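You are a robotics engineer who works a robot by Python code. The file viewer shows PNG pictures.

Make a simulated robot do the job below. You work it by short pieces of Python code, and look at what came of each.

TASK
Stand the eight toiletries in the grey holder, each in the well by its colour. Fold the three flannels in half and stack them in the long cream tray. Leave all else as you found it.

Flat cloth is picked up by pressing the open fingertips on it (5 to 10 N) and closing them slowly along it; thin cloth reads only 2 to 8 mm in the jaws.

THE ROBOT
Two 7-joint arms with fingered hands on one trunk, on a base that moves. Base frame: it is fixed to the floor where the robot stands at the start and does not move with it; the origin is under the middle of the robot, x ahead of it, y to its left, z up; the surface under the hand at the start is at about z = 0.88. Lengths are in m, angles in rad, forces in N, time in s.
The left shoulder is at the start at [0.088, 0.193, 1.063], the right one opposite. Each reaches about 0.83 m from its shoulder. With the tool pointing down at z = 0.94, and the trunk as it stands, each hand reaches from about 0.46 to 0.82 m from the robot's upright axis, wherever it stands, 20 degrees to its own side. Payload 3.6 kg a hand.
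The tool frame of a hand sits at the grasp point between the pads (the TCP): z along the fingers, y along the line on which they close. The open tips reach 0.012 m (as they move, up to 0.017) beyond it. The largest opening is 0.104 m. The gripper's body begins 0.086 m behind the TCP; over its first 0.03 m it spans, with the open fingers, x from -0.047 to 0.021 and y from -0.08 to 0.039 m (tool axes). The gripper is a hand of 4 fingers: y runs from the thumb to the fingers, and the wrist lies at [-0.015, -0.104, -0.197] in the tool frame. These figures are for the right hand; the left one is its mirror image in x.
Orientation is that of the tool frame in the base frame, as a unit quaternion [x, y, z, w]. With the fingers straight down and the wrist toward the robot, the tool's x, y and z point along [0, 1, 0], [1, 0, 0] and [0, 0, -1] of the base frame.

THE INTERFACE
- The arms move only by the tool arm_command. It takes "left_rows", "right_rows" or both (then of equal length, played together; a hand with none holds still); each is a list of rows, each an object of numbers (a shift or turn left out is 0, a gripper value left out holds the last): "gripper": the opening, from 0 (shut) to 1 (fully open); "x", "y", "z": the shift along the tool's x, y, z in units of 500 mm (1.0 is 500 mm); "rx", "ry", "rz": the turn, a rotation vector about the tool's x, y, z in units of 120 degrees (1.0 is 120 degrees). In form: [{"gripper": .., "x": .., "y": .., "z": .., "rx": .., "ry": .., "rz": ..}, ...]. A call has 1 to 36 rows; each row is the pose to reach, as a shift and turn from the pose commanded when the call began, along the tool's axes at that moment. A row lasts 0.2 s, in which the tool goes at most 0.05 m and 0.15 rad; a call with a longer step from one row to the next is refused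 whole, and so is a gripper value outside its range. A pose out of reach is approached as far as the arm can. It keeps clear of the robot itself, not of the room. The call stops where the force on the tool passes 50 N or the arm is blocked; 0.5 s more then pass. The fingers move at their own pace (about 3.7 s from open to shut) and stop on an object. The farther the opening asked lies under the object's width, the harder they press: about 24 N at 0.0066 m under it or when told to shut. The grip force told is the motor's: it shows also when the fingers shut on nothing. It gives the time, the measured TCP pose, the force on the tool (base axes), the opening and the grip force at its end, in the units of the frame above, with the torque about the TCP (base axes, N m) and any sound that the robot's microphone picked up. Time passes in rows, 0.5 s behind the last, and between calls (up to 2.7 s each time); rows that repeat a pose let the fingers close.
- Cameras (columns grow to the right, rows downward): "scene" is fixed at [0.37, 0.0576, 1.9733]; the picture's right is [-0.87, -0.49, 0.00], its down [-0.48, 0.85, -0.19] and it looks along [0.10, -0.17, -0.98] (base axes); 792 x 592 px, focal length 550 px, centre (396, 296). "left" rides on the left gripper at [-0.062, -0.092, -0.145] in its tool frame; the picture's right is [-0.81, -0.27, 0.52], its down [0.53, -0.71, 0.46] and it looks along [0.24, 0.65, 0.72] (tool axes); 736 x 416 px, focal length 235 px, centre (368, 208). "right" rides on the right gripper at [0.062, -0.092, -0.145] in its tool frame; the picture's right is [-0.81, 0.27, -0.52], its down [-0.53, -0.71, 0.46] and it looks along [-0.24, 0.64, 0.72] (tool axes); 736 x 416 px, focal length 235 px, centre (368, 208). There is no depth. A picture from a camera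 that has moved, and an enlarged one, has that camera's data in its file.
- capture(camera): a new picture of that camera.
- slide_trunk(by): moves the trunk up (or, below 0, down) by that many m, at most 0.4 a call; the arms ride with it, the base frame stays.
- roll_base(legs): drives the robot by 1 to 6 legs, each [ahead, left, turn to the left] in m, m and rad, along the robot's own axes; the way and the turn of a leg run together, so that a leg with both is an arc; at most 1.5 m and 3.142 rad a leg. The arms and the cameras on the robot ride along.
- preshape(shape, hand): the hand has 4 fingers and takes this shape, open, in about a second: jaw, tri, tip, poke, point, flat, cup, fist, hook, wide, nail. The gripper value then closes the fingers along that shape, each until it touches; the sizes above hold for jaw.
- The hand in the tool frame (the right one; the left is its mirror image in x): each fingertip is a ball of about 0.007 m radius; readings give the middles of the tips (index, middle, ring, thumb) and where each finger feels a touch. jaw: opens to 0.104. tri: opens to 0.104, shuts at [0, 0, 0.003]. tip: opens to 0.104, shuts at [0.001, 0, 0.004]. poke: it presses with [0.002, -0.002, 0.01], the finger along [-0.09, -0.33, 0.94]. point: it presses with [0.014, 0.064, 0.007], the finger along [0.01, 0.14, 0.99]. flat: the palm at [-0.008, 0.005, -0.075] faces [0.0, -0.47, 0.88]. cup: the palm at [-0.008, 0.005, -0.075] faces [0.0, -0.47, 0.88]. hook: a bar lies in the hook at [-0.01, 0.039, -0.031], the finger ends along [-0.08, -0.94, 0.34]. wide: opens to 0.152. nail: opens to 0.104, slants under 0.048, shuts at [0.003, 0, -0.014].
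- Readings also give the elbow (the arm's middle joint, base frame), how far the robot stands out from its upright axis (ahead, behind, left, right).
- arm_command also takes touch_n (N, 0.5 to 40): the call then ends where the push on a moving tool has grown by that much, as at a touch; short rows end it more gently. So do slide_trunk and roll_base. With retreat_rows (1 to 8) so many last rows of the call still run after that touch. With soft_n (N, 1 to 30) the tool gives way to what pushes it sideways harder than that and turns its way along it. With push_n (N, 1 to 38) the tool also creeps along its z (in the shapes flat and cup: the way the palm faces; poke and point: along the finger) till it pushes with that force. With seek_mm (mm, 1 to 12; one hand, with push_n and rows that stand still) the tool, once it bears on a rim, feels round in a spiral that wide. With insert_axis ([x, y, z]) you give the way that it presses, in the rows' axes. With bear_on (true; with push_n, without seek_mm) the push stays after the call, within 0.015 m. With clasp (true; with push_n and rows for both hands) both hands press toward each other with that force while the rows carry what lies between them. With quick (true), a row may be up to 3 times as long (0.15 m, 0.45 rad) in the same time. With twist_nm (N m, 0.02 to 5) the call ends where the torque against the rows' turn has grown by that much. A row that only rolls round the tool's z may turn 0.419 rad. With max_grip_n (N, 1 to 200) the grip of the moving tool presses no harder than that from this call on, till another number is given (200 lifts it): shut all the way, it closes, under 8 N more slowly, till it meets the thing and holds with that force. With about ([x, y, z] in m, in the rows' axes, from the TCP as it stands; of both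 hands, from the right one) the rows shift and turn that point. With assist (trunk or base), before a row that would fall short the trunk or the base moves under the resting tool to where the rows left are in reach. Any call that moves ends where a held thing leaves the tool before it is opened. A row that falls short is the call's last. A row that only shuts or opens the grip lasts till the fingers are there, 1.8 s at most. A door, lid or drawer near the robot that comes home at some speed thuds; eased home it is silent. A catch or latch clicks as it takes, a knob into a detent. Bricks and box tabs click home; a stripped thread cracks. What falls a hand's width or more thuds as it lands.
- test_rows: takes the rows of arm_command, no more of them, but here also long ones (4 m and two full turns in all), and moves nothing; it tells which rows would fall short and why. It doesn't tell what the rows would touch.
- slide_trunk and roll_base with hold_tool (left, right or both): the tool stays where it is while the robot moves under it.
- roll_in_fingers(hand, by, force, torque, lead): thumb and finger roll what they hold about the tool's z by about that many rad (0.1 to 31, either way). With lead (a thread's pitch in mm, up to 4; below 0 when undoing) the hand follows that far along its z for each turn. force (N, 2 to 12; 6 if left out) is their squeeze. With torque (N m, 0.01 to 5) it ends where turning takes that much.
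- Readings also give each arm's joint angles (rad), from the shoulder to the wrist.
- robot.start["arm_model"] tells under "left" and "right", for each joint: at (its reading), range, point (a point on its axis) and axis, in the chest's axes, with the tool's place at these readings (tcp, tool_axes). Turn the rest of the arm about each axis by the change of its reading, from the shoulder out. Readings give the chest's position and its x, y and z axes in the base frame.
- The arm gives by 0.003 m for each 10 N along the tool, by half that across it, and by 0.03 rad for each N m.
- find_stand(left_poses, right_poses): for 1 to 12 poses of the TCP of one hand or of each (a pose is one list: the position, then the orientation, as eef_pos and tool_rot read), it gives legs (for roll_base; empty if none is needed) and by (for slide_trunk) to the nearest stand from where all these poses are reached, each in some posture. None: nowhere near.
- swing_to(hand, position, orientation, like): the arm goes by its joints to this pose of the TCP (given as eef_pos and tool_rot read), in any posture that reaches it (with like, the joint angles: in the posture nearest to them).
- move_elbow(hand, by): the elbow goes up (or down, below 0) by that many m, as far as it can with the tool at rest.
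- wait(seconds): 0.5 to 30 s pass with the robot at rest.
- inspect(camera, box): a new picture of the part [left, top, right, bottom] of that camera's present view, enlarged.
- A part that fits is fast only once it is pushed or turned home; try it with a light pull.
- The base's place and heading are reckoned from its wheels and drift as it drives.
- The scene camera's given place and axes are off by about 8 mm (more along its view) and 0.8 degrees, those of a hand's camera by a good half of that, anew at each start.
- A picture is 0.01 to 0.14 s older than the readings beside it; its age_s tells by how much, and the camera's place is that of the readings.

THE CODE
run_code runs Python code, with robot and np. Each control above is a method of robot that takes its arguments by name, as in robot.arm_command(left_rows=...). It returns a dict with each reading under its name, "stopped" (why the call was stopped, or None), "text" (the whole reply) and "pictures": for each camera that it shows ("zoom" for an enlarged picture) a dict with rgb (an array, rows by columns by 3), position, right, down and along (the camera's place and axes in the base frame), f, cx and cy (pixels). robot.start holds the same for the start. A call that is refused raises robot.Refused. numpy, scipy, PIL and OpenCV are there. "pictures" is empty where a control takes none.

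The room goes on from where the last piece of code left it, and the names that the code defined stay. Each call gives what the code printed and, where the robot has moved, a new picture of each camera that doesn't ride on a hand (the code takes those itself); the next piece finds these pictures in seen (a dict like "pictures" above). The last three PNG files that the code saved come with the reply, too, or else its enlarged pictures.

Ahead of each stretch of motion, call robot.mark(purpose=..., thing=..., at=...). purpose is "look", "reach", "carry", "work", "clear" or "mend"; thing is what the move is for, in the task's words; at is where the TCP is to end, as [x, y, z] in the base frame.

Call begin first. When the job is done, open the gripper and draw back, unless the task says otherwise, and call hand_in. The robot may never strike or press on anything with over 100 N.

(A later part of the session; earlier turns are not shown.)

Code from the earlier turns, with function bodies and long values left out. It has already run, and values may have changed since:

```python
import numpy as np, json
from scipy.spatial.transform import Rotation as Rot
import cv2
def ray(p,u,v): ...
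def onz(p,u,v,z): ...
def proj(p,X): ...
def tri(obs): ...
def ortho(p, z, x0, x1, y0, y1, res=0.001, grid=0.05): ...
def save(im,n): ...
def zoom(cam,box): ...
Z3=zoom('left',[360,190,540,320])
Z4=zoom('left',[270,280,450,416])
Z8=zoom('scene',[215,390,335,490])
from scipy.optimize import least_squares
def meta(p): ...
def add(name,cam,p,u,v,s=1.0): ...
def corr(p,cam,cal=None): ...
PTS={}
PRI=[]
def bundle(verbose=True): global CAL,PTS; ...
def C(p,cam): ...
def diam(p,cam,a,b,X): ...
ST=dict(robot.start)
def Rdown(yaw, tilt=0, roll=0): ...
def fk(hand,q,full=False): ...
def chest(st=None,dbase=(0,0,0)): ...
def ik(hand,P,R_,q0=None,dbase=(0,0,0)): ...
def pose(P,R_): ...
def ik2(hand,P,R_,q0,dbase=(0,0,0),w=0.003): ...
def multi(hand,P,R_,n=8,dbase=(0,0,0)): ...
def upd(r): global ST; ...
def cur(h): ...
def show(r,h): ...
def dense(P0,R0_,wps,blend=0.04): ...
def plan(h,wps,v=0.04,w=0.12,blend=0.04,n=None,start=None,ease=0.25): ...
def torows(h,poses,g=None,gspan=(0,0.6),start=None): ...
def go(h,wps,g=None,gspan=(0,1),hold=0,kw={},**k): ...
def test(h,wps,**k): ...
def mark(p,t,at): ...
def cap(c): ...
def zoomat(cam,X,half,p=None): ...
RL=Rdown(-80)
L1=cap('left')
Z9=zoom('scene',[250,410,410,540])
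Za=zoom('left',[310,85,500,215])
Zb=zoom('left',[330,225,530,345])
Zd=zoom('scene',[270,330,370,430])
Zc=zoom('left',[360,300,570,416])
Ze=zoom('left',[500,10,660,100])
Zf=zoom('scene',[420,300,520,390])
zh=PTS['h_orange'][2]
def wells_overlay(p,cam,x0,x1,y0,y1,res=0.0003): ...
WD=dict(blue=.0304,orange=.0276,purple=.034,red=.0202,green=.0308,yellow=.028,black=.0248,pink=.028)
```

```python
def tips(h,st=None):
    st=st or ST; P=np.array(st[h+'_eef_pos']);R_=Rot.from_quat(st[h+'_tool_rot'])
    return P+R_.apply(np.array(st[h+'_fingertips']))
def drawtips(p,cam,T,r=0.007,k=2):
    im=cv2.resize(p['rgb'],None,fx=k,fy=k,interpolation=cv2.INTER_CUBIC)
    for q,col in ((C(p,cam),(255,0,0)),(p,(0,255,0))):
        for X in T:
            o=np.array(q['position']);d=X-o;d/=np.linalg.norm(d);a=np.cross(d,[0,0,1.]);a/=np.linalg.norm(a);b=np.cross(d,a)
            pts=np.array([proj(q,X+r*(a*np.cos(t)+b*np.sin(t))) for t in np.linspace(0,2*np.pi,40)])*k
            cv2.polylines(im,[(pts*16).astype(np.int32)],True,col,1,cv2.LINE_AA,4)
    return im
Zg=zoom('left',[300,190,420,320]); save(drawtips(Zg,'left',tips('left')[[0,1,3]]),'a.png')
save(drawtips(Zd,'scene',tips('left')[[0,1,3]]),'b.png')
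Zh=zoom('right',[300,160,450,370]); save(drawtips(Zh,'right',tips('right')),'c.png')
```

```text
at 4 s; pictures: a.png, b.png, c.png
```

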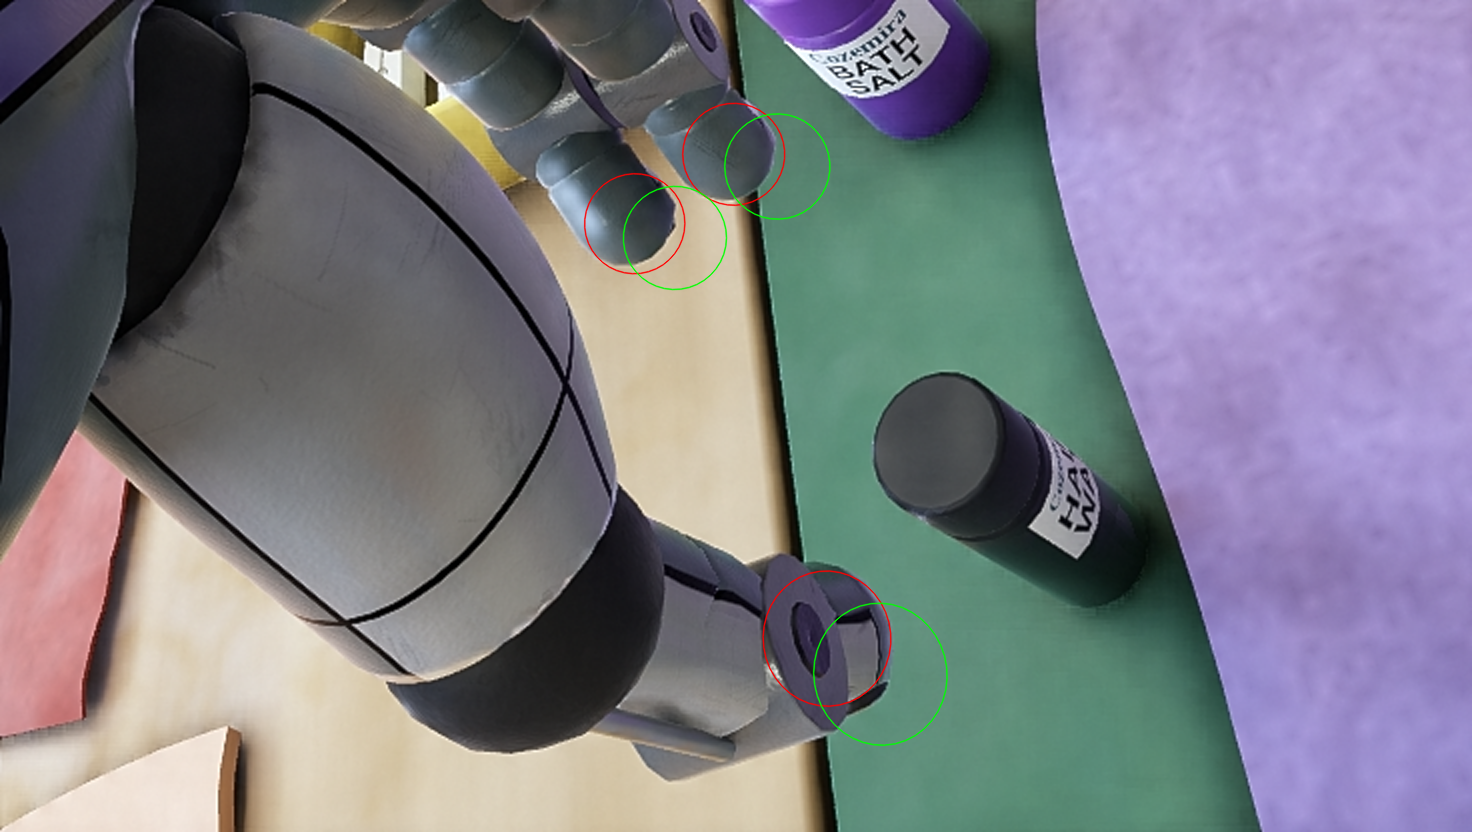

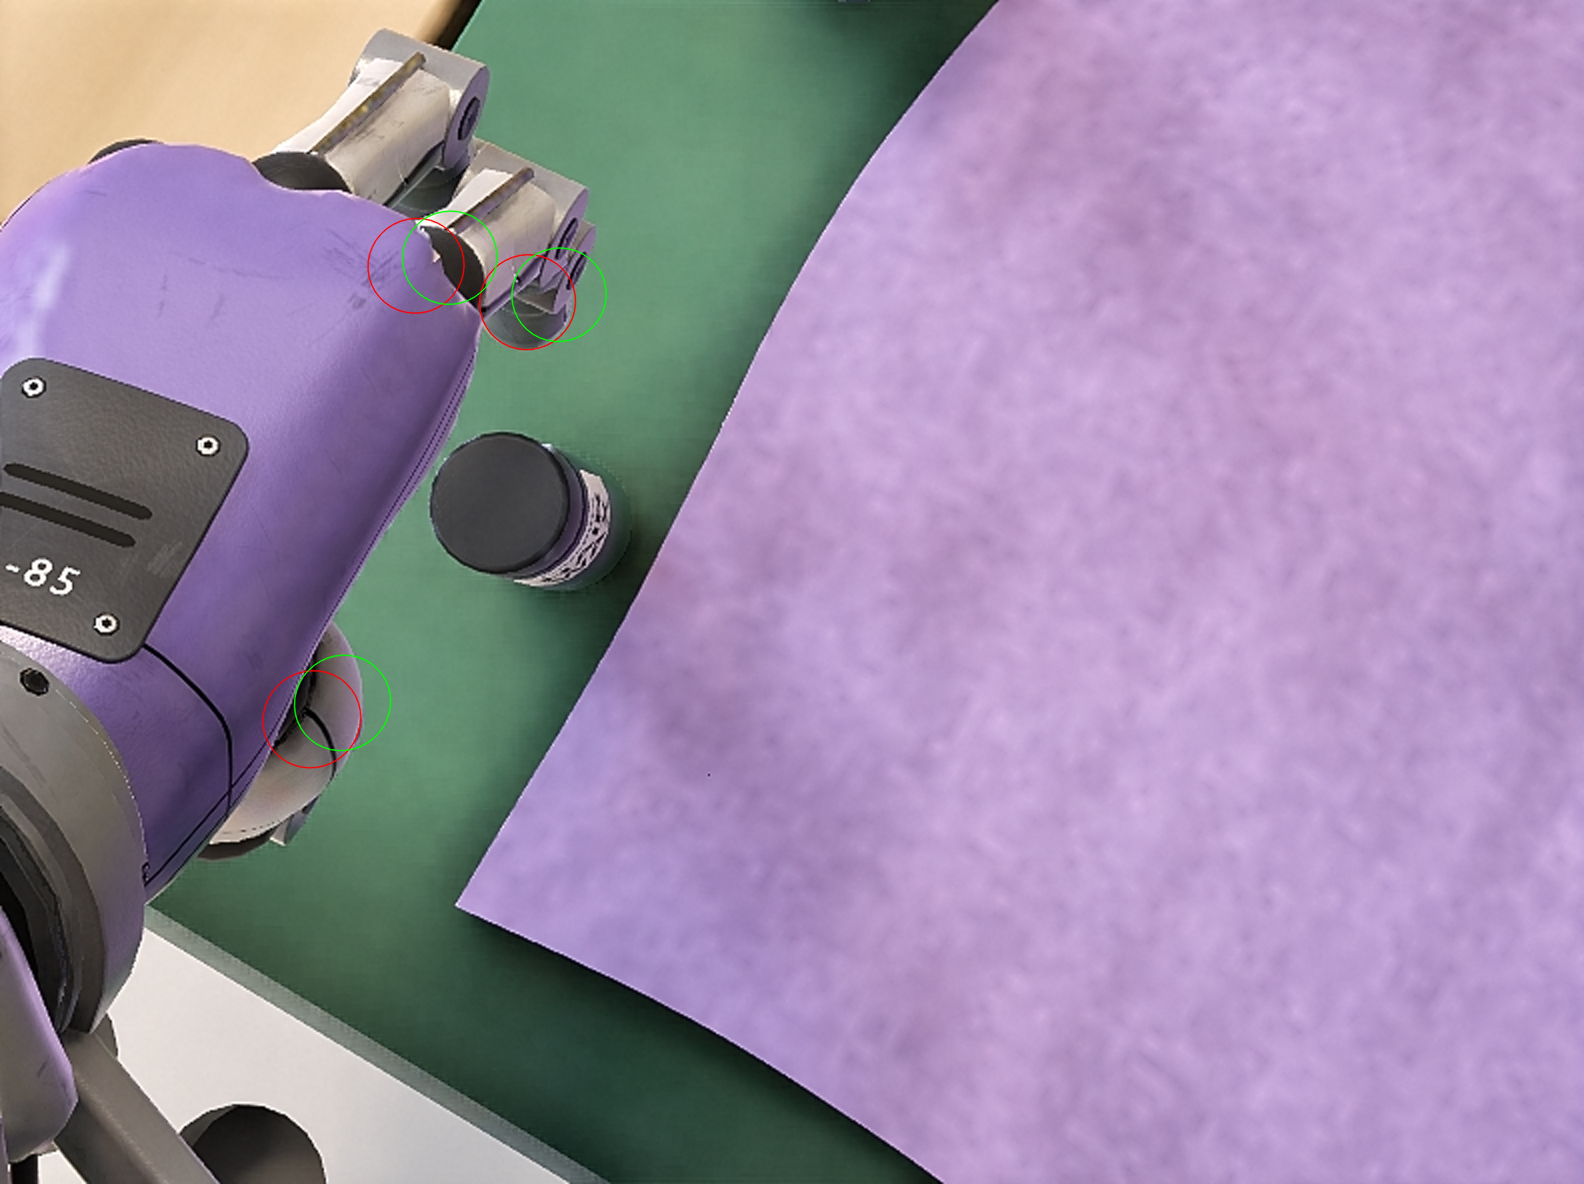

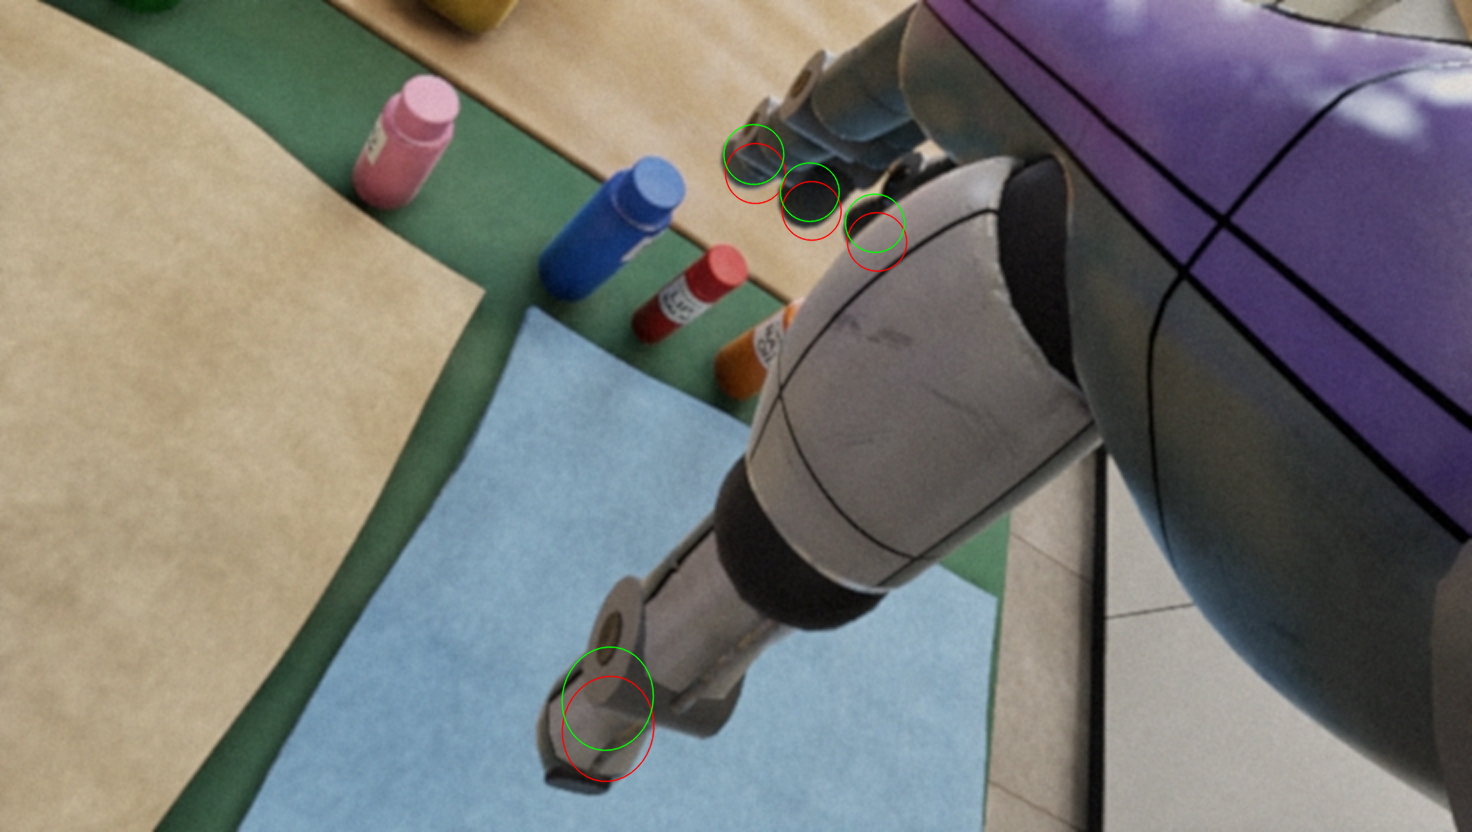

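```python
def anchor(n,X,sg=0.0008):
    PTS[n]=np.array(X,float)
    for a in range(3): PRI.append((n,a,X[a],sg))
TL=tips('left');TR=tips('right')
anchor('k_li',TL[0]);anchor('k_lm',TL[1]);anchor('k_ri',TR[0]);anchor('k_rm',TR[1])
add('k_li','left',Zg,723/2,148/2);add('k_lm','left',Zg,626/2,215/2);add('k_li','scene',Zd,523/2,301/2,2)
add('k_ri','right',Zh,753/2,158/2);add('k_rm','right',Zh,809/2,196/2)
bundle(False)
for n in PTS:
    if n[:2] in('c_','t_') or n[2:] in WD: print(n,PTS[n])
# bottle bases
print(onz(C(Zb,'left'),320,178,.885),onz(C(Zb,'left'),320,178,.88))
```

```text
rms 0.5401339063495403
scene [-0.0002  0.0006  0.0119 -0.002   0.0047  0.0124]
left [ 0.0039  0.0021 -0.0062 -0.0013  0.0169 -0.0001]
right [ 0.0008 -0.0011  0.0006  0.0006 -0.0032  0.0017]
c_black [0.5589 0.094  0.9435]
c_blue [ 0.5567 -0.3878  0.9619]
c_green [ 0.5685 -0.1934  0.9508]
c_pink [ 0.5489 -0.3064  0.942 ]
c_purple [ 0.5671 -0.0173  0.9399]
c_red [ 0.5547 -0.4295  0.9452]
c_yellow [ 0.5601 -0.0797  0.9581]
h_black [0.3489 0.2114 0.9109]
h_blue [0.5859 0.2064 0.9109]
h_green [0.4268 0.2098 0.9109]
h_orange [0.5454 0.2072 0.9108]
h_pink [0.3114 0.2122 0.9109]
h_purple [0.5024 0.2077 0.9109]
h_red [0.4638 0.2086 0.9109]
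h_yellow [0.3862 0.2106 0.9109]
t_beigeFL [ 0.535  -0.1134  0.891 ]
t_beigeFR [ 0.5265 -0.3601  0.8872]
t_blueFL [ 0.5299 -0.3796  0.8885]
t_purpleFR [ 0.5318 -0.0934  0.8876]
[0.5567 0.097  0.885 ] [0.5582 0.0953 0.88  ]
at 4 s; pictures: none, as the robot has not moved
```

```python
def close(h,n=10,g=0.0,rows=2):
    r=upd(robot.arm_command(**{h+'_rows':[dict(gripper=g)]*rows},max_grip_n=n)); show(r,h); print(r[h+'_fingertips'],[l for l in r['text'].split('\n') if 'touch' in l or 'feel' in l or 'sound' in l]); return r
G=np.array([0.5589,0.094,0.932])
mark('reach','black toiletry',G)
go('left',[(G+[0,0,0.03],RL),(G,RL)],g=0.38,v=0.025)
r=close('left'); print(r['text'])
Zg=zoom('left',[310,200,450,320]); save(cv2.resize(Zg['rgb'],None,fx=2,fy=2,interpolation=cv2.INTER_CUBIC),'a.png')
```

```text
t 5.6 stop None left pos [0.5587, 0.095, 0.9317] rot [0.996, 0.085, -0.001, -0.002] F [-0.1, 0.0, 0.3] w 0.0382 gf 0.0
t 7.7 stop None left pos [0.5585, 0.0951, 0.932] rot [0.996, 0.085, -0.001, -0.002] F [0.0, 0.4, 1.2] w 0.0131 gf 7.7
[[-0.0095, 0.0139, 0.0039], [0.0085, 0.0138, 0.0039], [0.0251, -0.0068, -0.0619], [0.0, -0.0159, 0.0038]] ['left_touch: [[-0.006, 0.0097, 0.0042], [0.0066, 0.0091, 0.0043], -, [-0.0012, -0.011, 0.0028]]']
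time: 7.7
left_eef_pos: [0.5585, 0.0951, 0.932]
left_tool_rot: [0.996, 0.085, -0.001, -0.002]
left_contact_force: [0.0, 0.4, 1.2]
left_mean force: [-0.03, 0.05, 0.57]
left_wrist_torque: [0.02, 0.0, 0.0]
left_width: 0.0131
left_grasp_force: 7.7
left_shape: tri
left_fingertips: [[-0.0095, 0.0139, 0.0039], [0.0085, 0.0138, 0.0039], [0.0251, -0.0068, -0.0619], [0.0, -0.0159, 0.0038]]
left_touch: [[-0.006, 0.0097, 0.0042], [0.0066, 0.0091, 0.0043], -, [-0.0012, -0.011, 0.0028]]
left_joint angles: [2.065, 0.709, -1.183, 1.532, 1.831, -1.346, -0.592]
left_elbow: [0.342, 0.375, 1.045]
right_eef_pos: [0.4347, -0.3866, 1.0653]
right_tool_rot: [0.707, 0.707, 0.0, 0.0]
right_contact_force: [0.0, 0.0, 0.1]
right_mean force: [0.02, -0.03, 0.06]
right_wrist_torque: [0.0, 0.01, 0.0]
right_width: 0.1037
right_grasp_force: 0.0
right_shape: jaw
right_fingertips: [[0.0065, 0.0584, 0.0035], [-0.0104, 0.059, 0.004], [-0.0274, 0.0587, 0.0], [-0.0006, -0.0584, 0.0029]]
right_joint angles: [1.042, 2.007, -0.054, 1.984, 1.876, -1.159, 0.386]
right_elbow: [0.059, -0.476, 1.193]
left joints allow a turn about the tool's z of: [1.745, -3.84]
trunk travel left (down, up): [-0.292, 0.244]
robot x, y, heading: [0.0002, 0.0003, -0.002]
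stands out: [0.61, 0.29, 0.45, 0.55]
chest position: [0.0716, -0.0, 1.0736]
chest axes: [[0.8223, 0.0, -0.5691], [0.0, 1.0, 0.0], [0.5691, 0.0, 0.8223]]
at 8 s; pictures: scene, a.png
```

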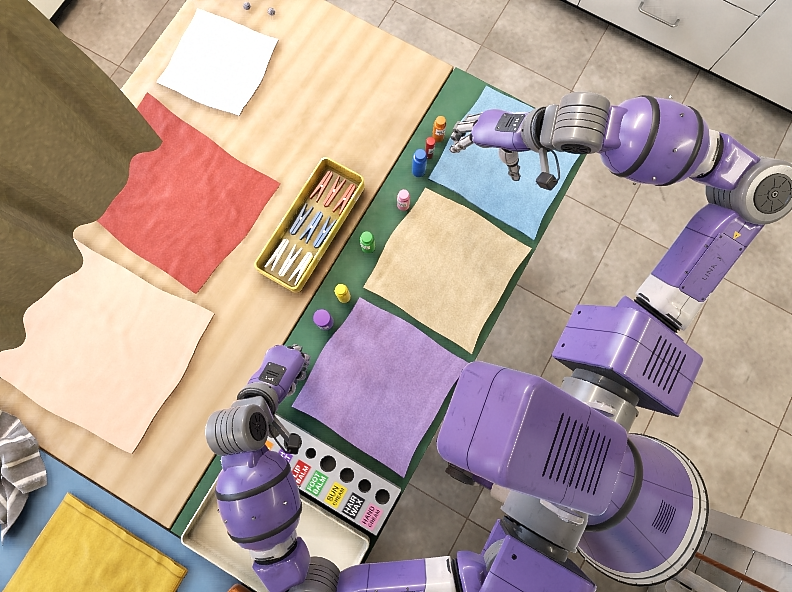

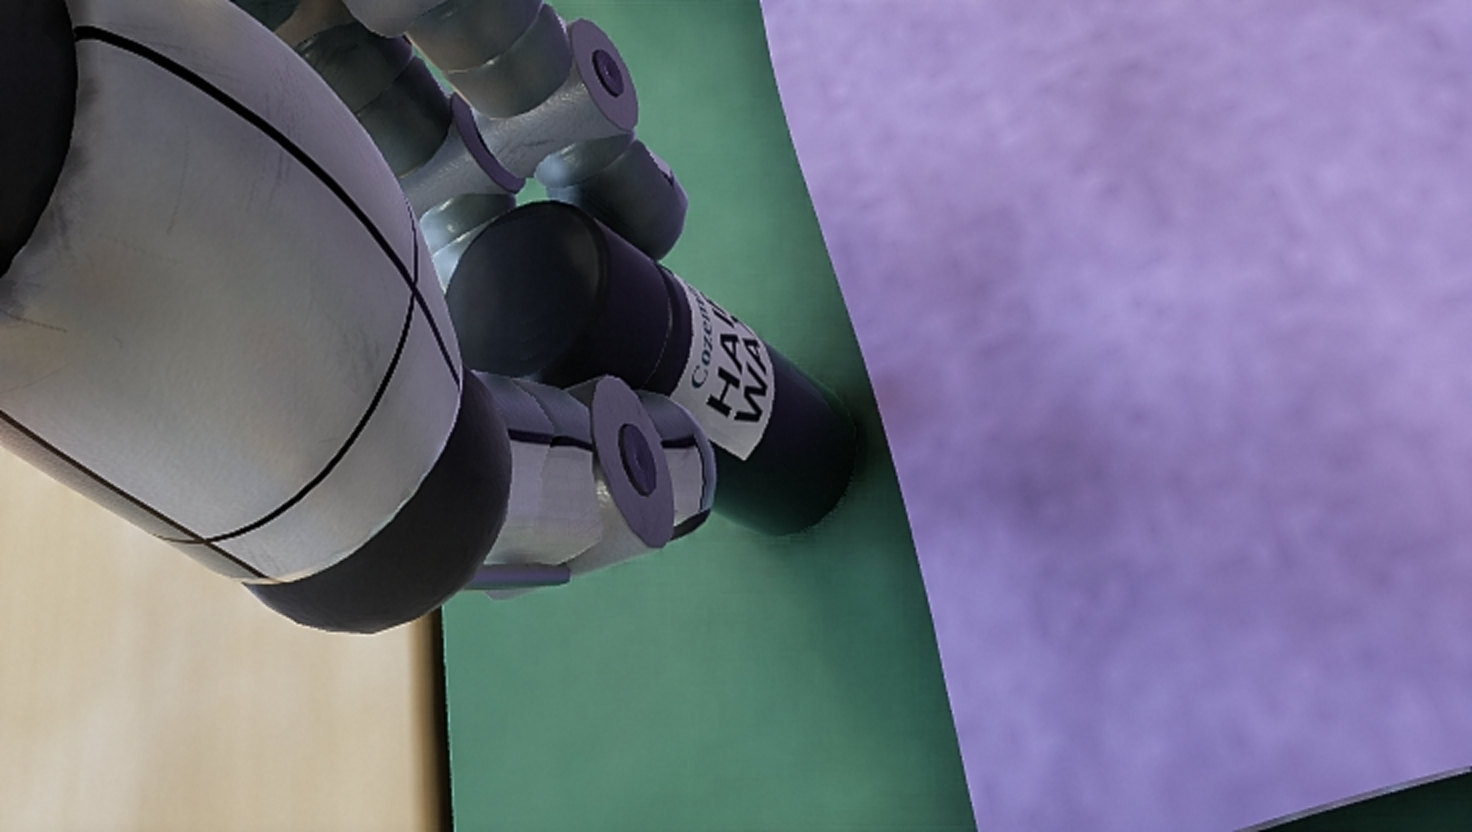

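```python
ZT=0.881
def circ(q,X,r,ax=(0,0,1),k=2,n=60):
    ax=np.array(ax,float);ax/=np.linalg.norm(ax);a=np.cross(ax,[1,0,0]);a/=np.linalg.norm(a);b=np.cross(ax,a)
    return np.array([proj(q,X+r*(a*np.cos(t)+b*np.sin(t))) for t in np.linspace(0,2*np.pi,n)])*k
def poly(im,pts,col): cv2.polylines(im,[((pts-0.5)*16).astype(np.int32)],True,col,1,cv2.LINE_AA,4)
BD=dict(black=.0225,blue=.0285,orange=.0255,purple=.032,red=.018,green=.0288,yellow=.026,pink=.0257)
HELD={}
def hold(h,n):
    P,R_=cur(h); c=PTS['c_'+n]; HELD[h]=(n,R_.inv().apply(np.array([c[0],c[1],ZT])-P),R_.inv().apply(c-P))
    print('held',HELD[h])
def bot(h):
    P,R_=cur(h); n,b,t=HELD[h]; return P+R_.apply(b),P+R_.apply(t)
def check(h,half=38):
    n=HELD[h][0]; b,t=bot(h); W=PTS['h_'+n]; out=[]
    for cam,hf in ((h,half),('scene',30)):
        z=zoomat(cam,(b+W)/2,hf); q=C(z,cam); im=cv2.resize(z['rgb'],None,fx=2,fy=2,interpolation=cv2.INTER_CUBIC)
        poly(im,circ(q,b,BD[n]/2,t-b),(255,0,0)); poly(im,circ(q,W,WD[n]/2),(0,255,0)); save(im,cam+'_chk.png'); out.append(z)
    print('bottom',b,'well',W,'diff',W-b); return out
hold('left','black')
W=PTS['h_black']; T=np.array([W[0],W[1],0.969])
mark('carry','black toiletry',[W[0],W[1],0.935])
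go('left',[(G+[0,0,0.06],RL),(T+[0,0,0.025],RL),(T,RL)],blend=0.03)
Zk,Zs=check('left')
```

```text
held ('black', array([0.0003, 0.0013, 0.051 ]), array([ 0.0002,  0.0011, -0.0115]))
t 10.4 stop None left pos [0.3489, 0.211, 0.9677] rot [0.996, 0.086, 0.002, 0.0] F [0.6, -0.1, 0.4] w 0.0133 gf 9.7
bottom [0.3496 0.2098 0.9167] well [0.3489 0.2114 0.9109] diff [-0.0007  0.0016 -0.0058]
at 10 s; pictures: scene, left_chk.png, scene_chk.png
```

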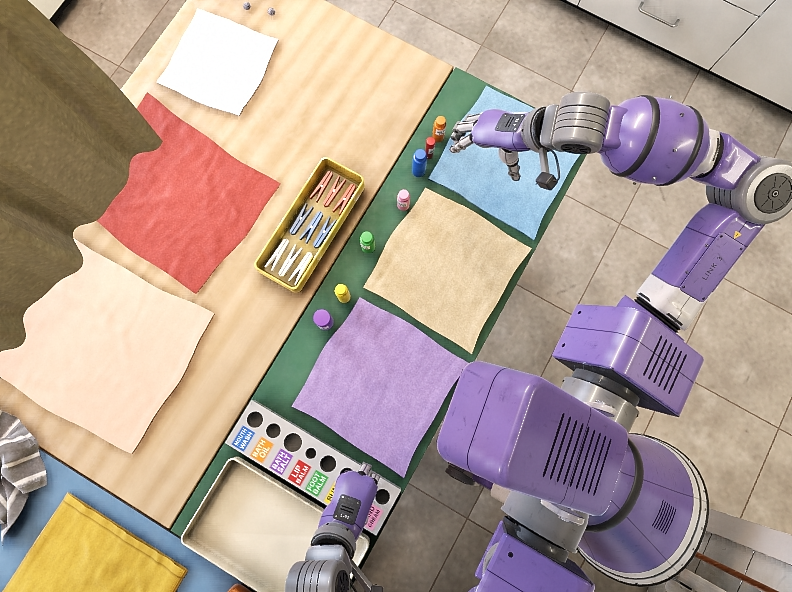

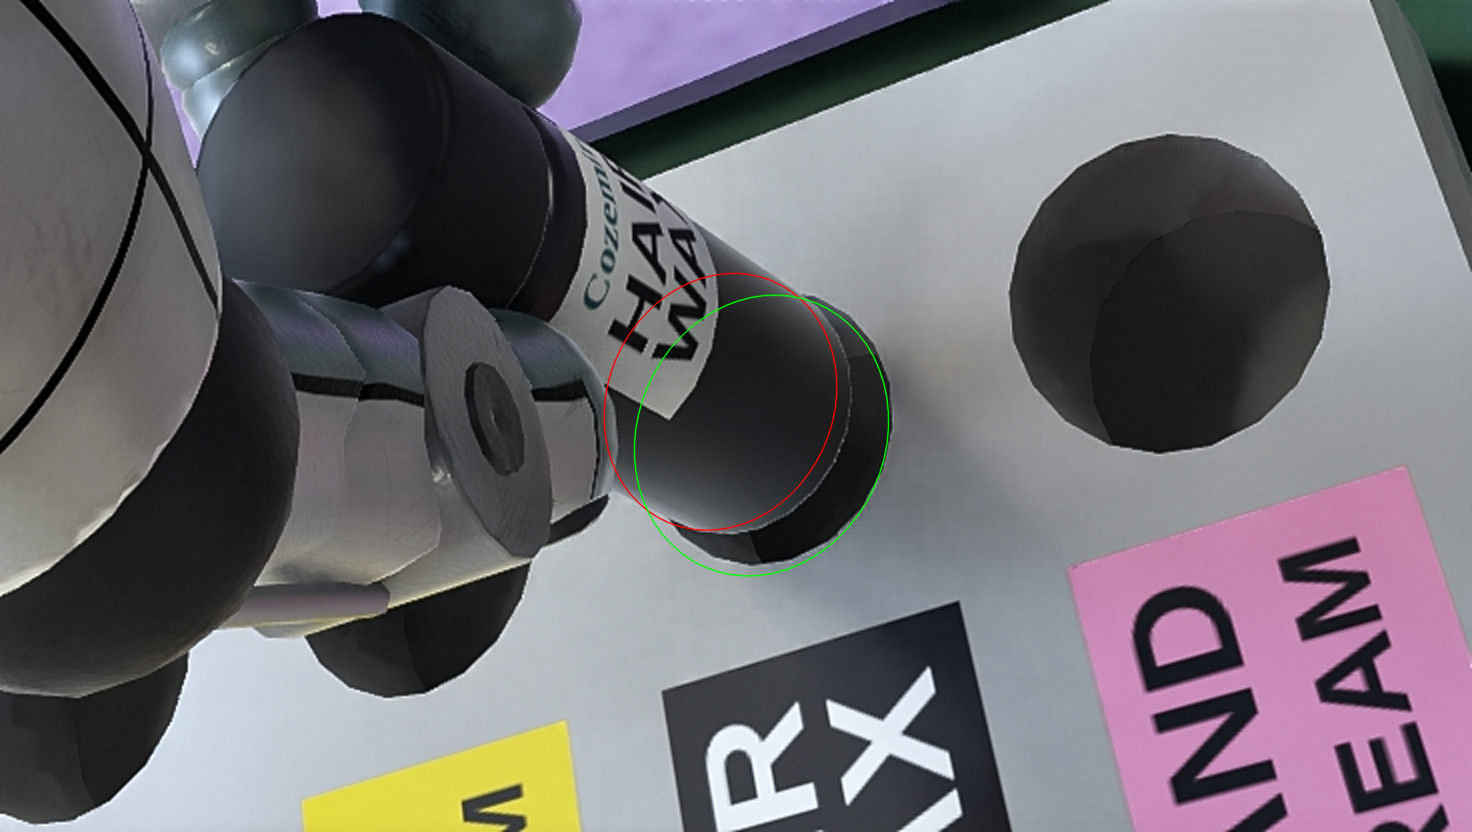

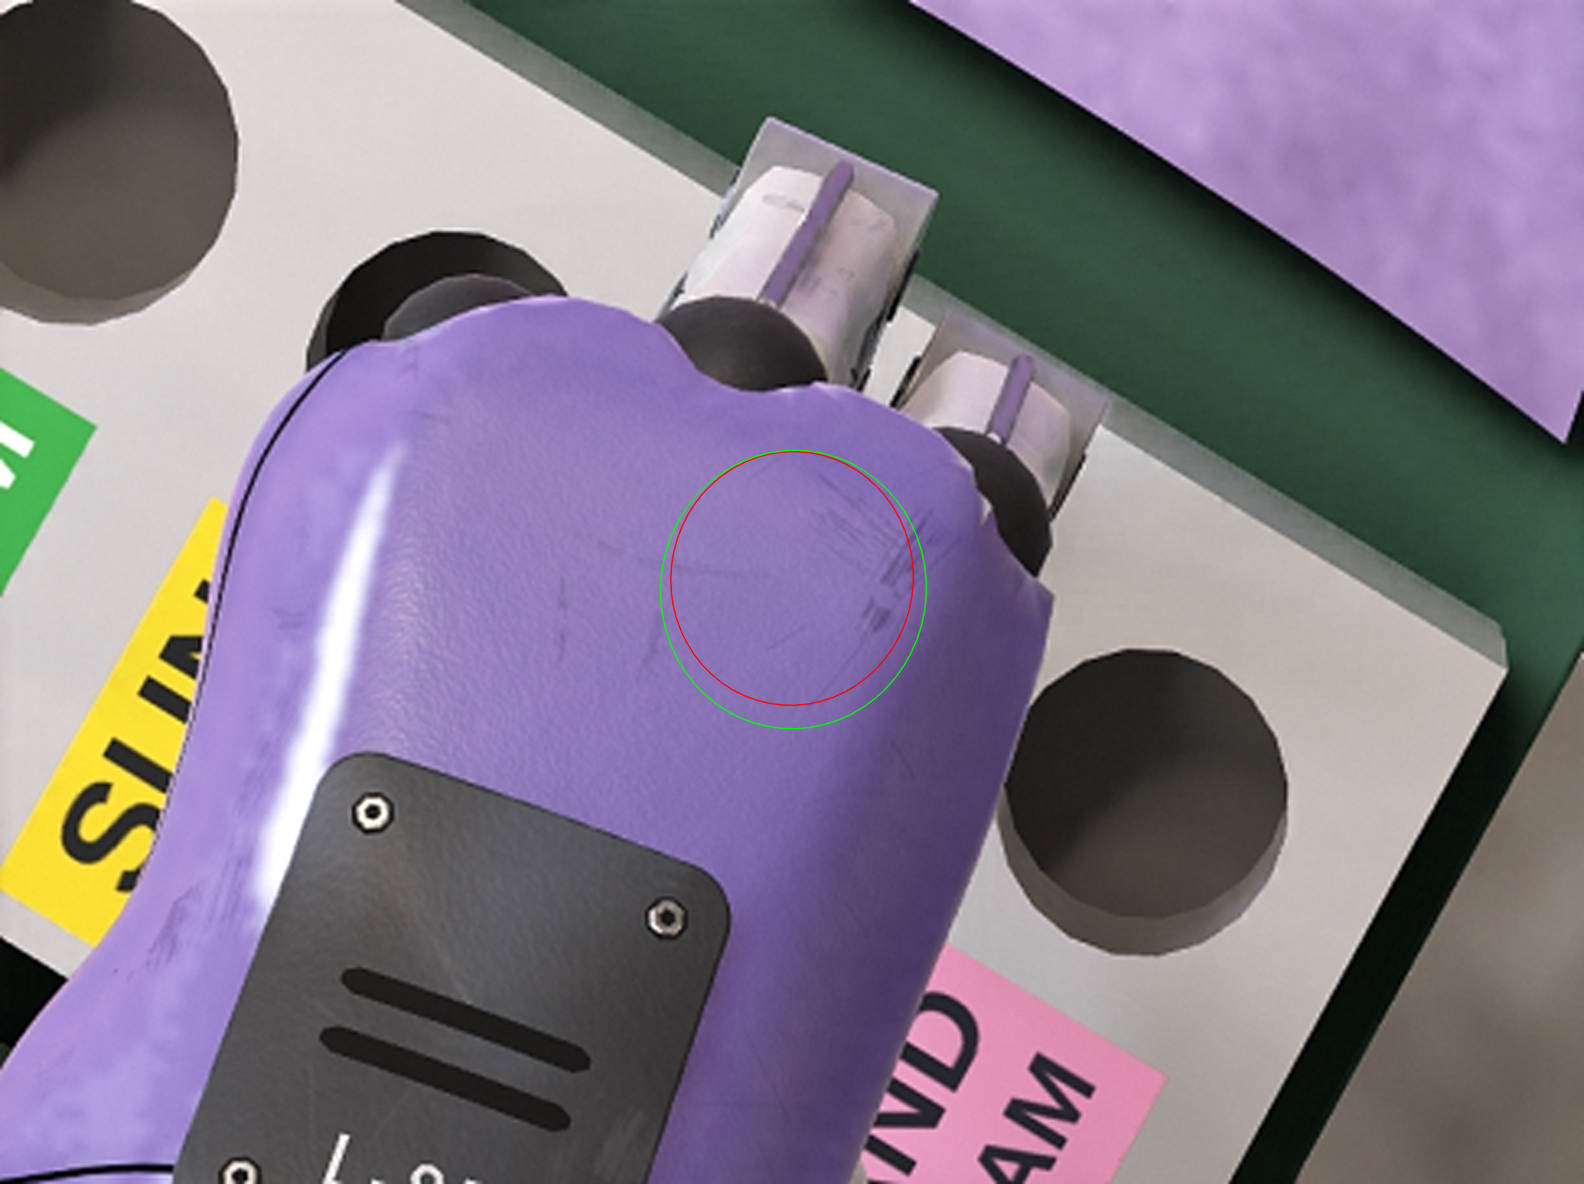

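```python
def fitc(z,cam,pts,zz,r=None,k=2):
    q=C(z,cam); X=np.array([onz(q,u/k,v/k,zz)[:2] for u,v in pts])
    c0=X.mean(0)
    if r is None:
        A=np.c_[2*X,np.ones(len(X))]; s=np.linalg.lstsq(A,(X**2).sum(1),rcond=None)[0]; return s[:2],2*np.sqrt(s[2]+s[:2]@s[:2])
    A=np.c_[2*X,np.ones(len(X))]; c0=np.linalg.lstsq(A,(X**2).sum(1),rcond=None)[0][:2]
    s=least_squares(lambda c:np.linalg.norm(X-c,axis=1)-r,c0,x_scale=1e-3); return s.x,np.abs(s.fun).max()
zh=PTS['h_black'][2]
print('pink',fitc(Zk,'left',[(1010,292),(1043,203),(1172,134),(1290,180),(1330,285),(1294,386),(1158,453),(1050,410)],zh),PTS['h_pink'])
wp=[(891,400),(884,470),(850,520),(800,558),(750,564),(700,547),(680,530),(860,330)]
bp=[(851,390),(838,455),(800,505),(760,528),(700,531),(838,330)]
b,t=bot('left')
print(fitc(Zk,'left',wp,zh),fitc(Zk,'left',bp,b[2]))
cw=fitc(Zk,'left',wp,zh,0.0121);cb=fitc(Zk,'left',bp,b[2],0.0112);print(cw,cb,cw[0]-cb[0])
```

```text
pink (array([0.3107, 0.2117]), np.float64(0.027222515450588836)) [0.3114 0.2122 0.9109]
(array([0.3479, 0.2113]), np.float64(0.023657244180604112)) (array([0.3482, 0.2106]), np.float64(0.02232951607520581))
(array([0.348, 0.211]), np.float64(0.00029183471595873103)) (array([0.3482, 0.2106]), np.float64(0.00012639399895480324)) [-0.0002  0.0004]
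at 10 s; pictures: none, as the robot has not moved
```

```python
def insert(h,dxy,depth,tn=3):
    P,R_=cur(h); d=np.array([dxy[0],dxy[1],0])
    ps=[(P+d+[0,0,-0.001],R_)]+[(P+d+[0,0,-z],R_) for z in np.arange(0.005,depth+0.001,0.004)]
    r=upd(robot.arm_command(**{h+'_rows':torows(h,ps)},touch_n=tn)); show(r,h); print('bottom',bot(h)[0],r[h+'_fingertips']); return r
r=insert('left',[-0.0002,0.0004],0.040)
Zk,Zs=check('left')
```

```text
t 12.8 stop stopped in row 10 (left hand): the force on the tool changed by as much as was asked; the commanded pose now lies on the row's line, as far along as the tool got left pos [0.349, 0.2116, 0.941] rot [0.996, 0.087, 0.002, 0.0] F [0.0, 0.2, 0.7] w 0.0146 gf 8.3
bottom [0.3497 0.2104 0.89  ] [[-0.0095, 0.0139, 0.0039], [0.0086, 0.0134, 0.004], [0.0252, -0.0039, -0.0661], [-0.0009, -0.0165, 0.0036]]
bottom [0.3497 0.2104 0.89  ] well [0.3489 0.2114 0.9109] diff [-0.0008  0.001   0.0209]
at 13 s; pictures: scene, left_chk.png, scene_chk.png
```

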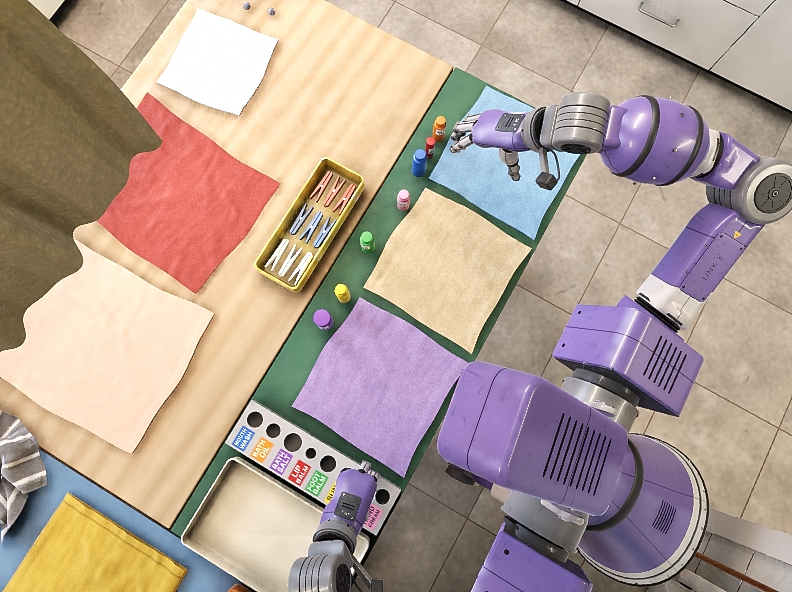

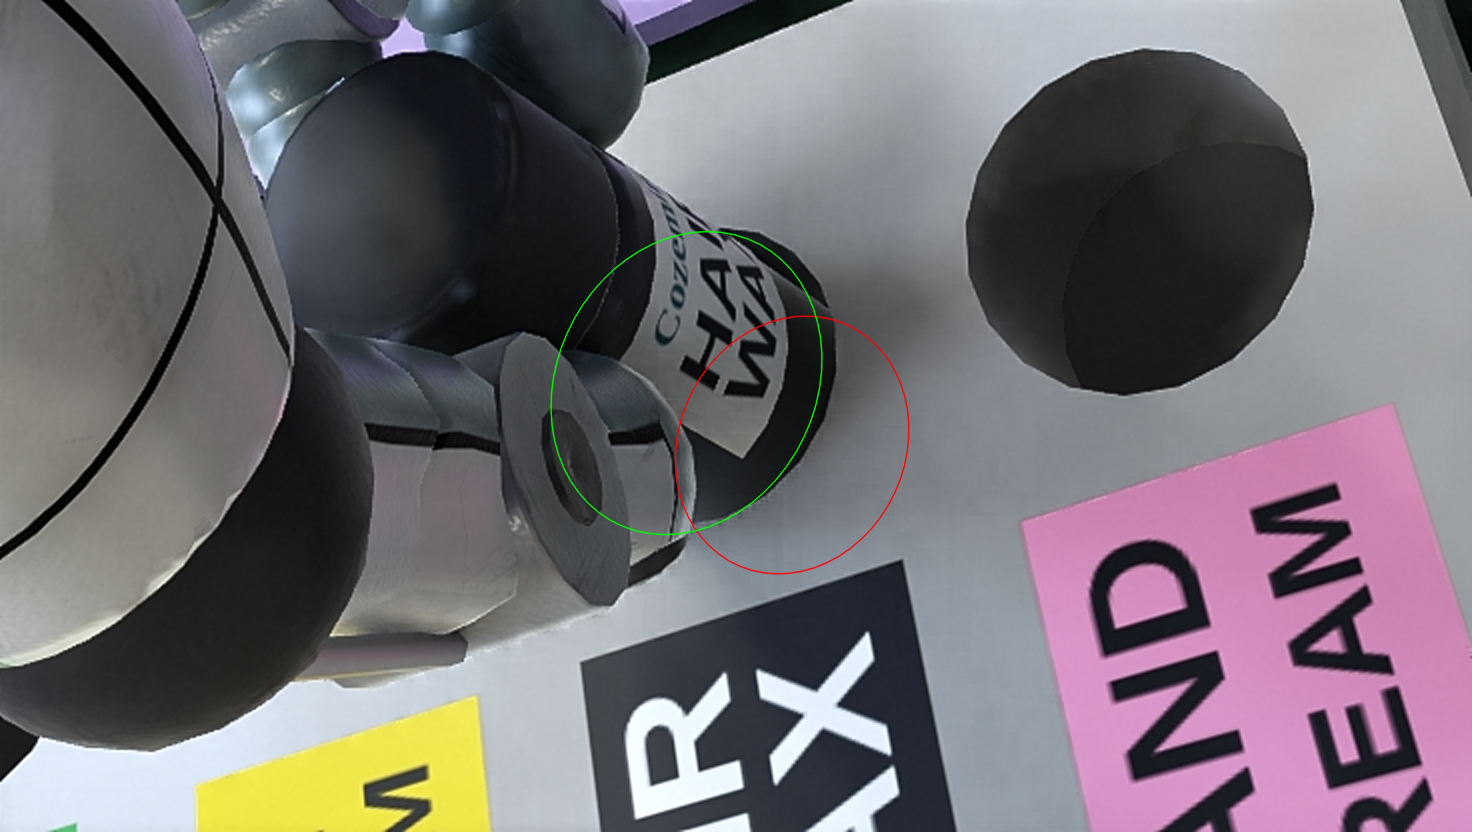

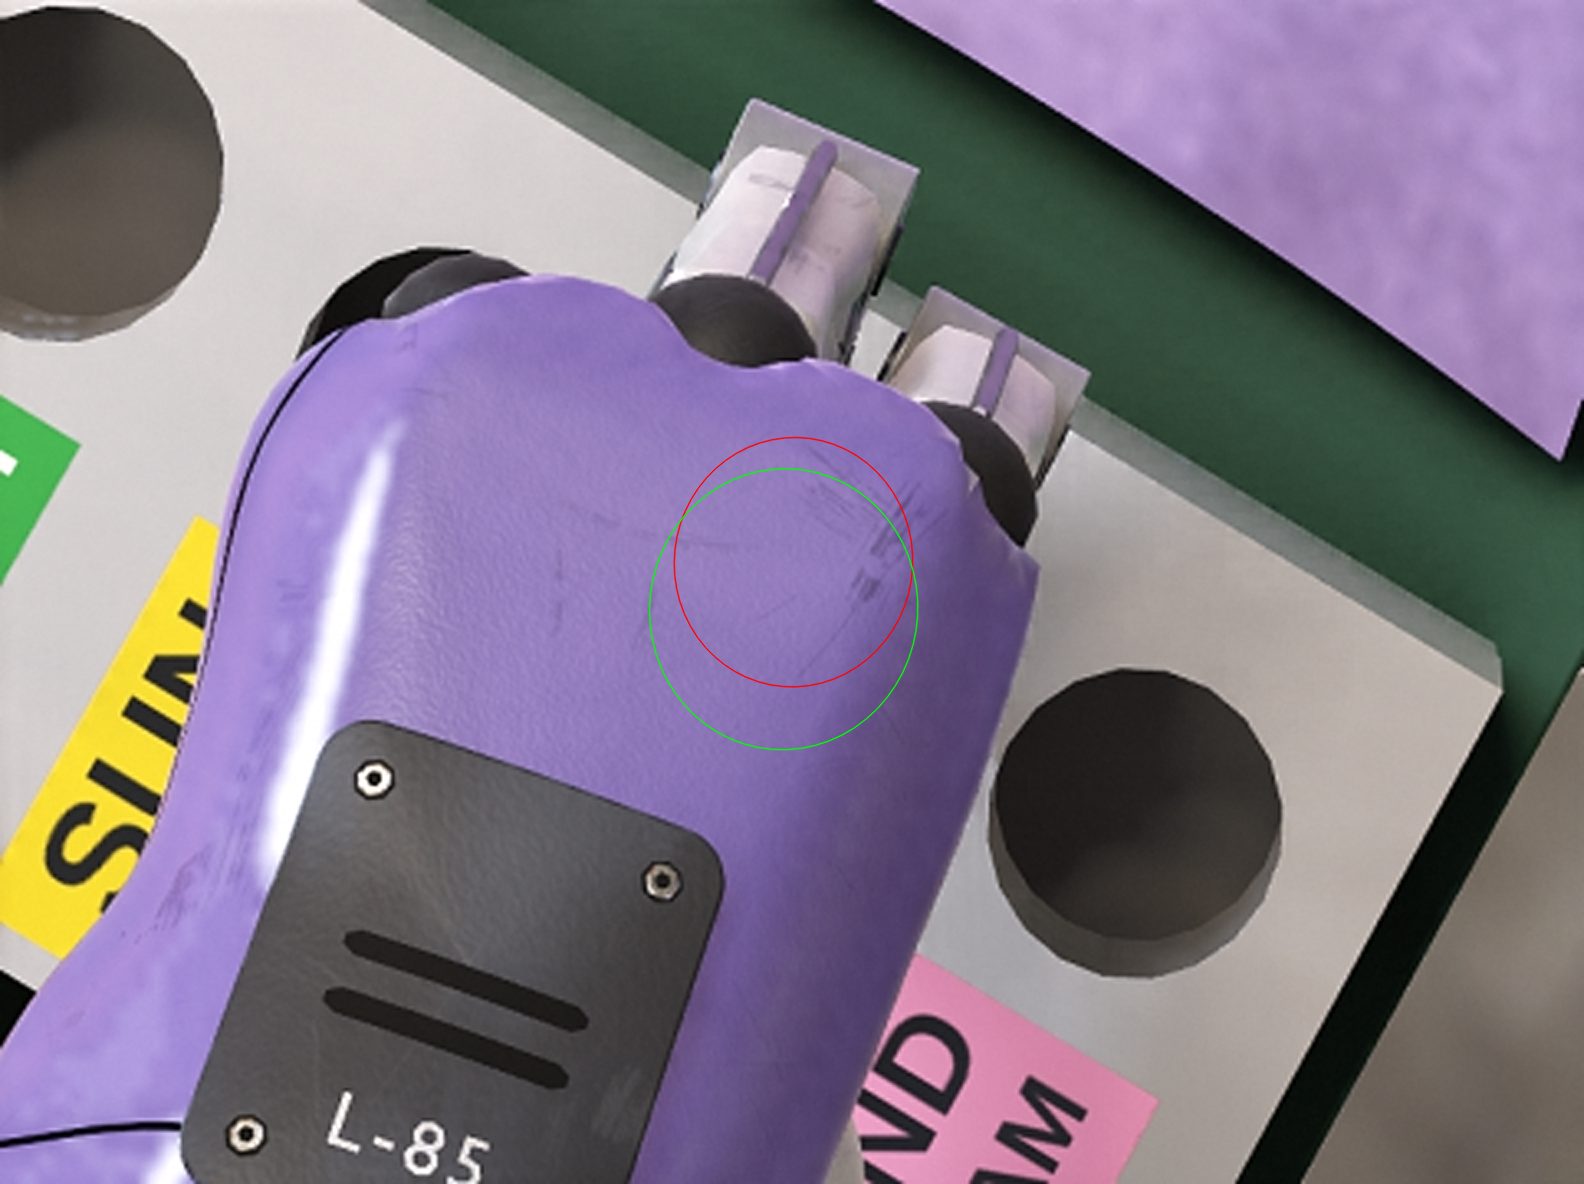

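```python
rim=[(967,235),(1003,125),(1145,49),(1260,80),(1313,205),(1275,318),(1125,395),(1010,345)]
fl=[(1063,300),(1075,245),(1130,178),(1200,146),(1260,143),(1303,156),(1079,383)]
print(fitc(Zk,'left',rim,zh))
for zz in (.885,.888,.891,.894): print(zz,fitc(Zk,'left',fl,zz,0.0135))
```

```text
(array([0.3097, 0.2121]), np.float64(0.027221567304947503))
0.885 (array([0.3114, 0.2088]), np.float64(0.000265378147586837))
0.888 (array([0.3106, 0.2104]), np.float64(0.0001358985872712149))
0.891 (array([0.3099, 0.212 ]), np.float64(0.00014484430651485677))
0.894 (array([0.3091, 0.2135]), np.float64(0.00020133452401289303))
at 13 s; pictures: none, as the robot has not moved
```

```python
def release(h,n,g,up=0.04):
    P,R_=cur(h); mark('clear',n+' toiletry',P+[0,0,up])
    ps=plan(h,[(P+[0,0,up],R_)],v=0.025)
    rows=[dict(gripper=g)]+torows(h,ps)
    r=upd(robot.arm_command(**{h+'_rows':rows})); show(r,h); return r
def reach(h,n,R_,dz,g,zc=0.995,via=[],off=(0,0)):
    c=PTS['c_'+n]; G=np.array([c[0]+off[0],c[1]+off[1],c[2]-dz]); P,R1=cur(h)
    mark('reach',n+' toiletry',G)
    go(h,via+[(np.array([G[0],G[1],max(zc,c[2]+0.04)]),R_),(G,R_)],g=g,blend=0.03)
    print('off',cur(h)[0]-G); return G
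def view(h,name='a.png'):
    z=zoom(h,[310,200,450,320] if h=='left' else [286,200,426,320]); im=cv2.resize(z['rgb'],None,fx=2,fy=2,interpolation=cv2.INTER_CUBIC); return z,im
release('left','black',0.36,up=0.045)
G=reach('left','yellow',RL,0.020,0.42,zc=1.005)
z,im=view('left'); c=PTS['c_yellow']; poly(im,circ(C(z,'left'),c,0.0105),(255,0,0)); poly(im,circ(C(z,'left'),np.r_[c[:2],ZT],0.013),(255,0,0)); save(im,'a.png')
```

```text
t 15.1 stop None left pos [0.3481, 0.2113, 0.986] rot [0.996, 0.087, 0.002, 0.0] F [0.0, 0.1, 0.2] w 0.0369 gf 0.0
t 18.4 stop None left pos [0.5616, -0.0792, 0.9377] rot [0.996, 0.087, 0.002, 0.0] F [0.1, 0.2, 0.4] w 0.0425 gf 0.1
off [ 0.0015  0.0005 -0.0004]
at 18 s; pictures: scene, a.png
```

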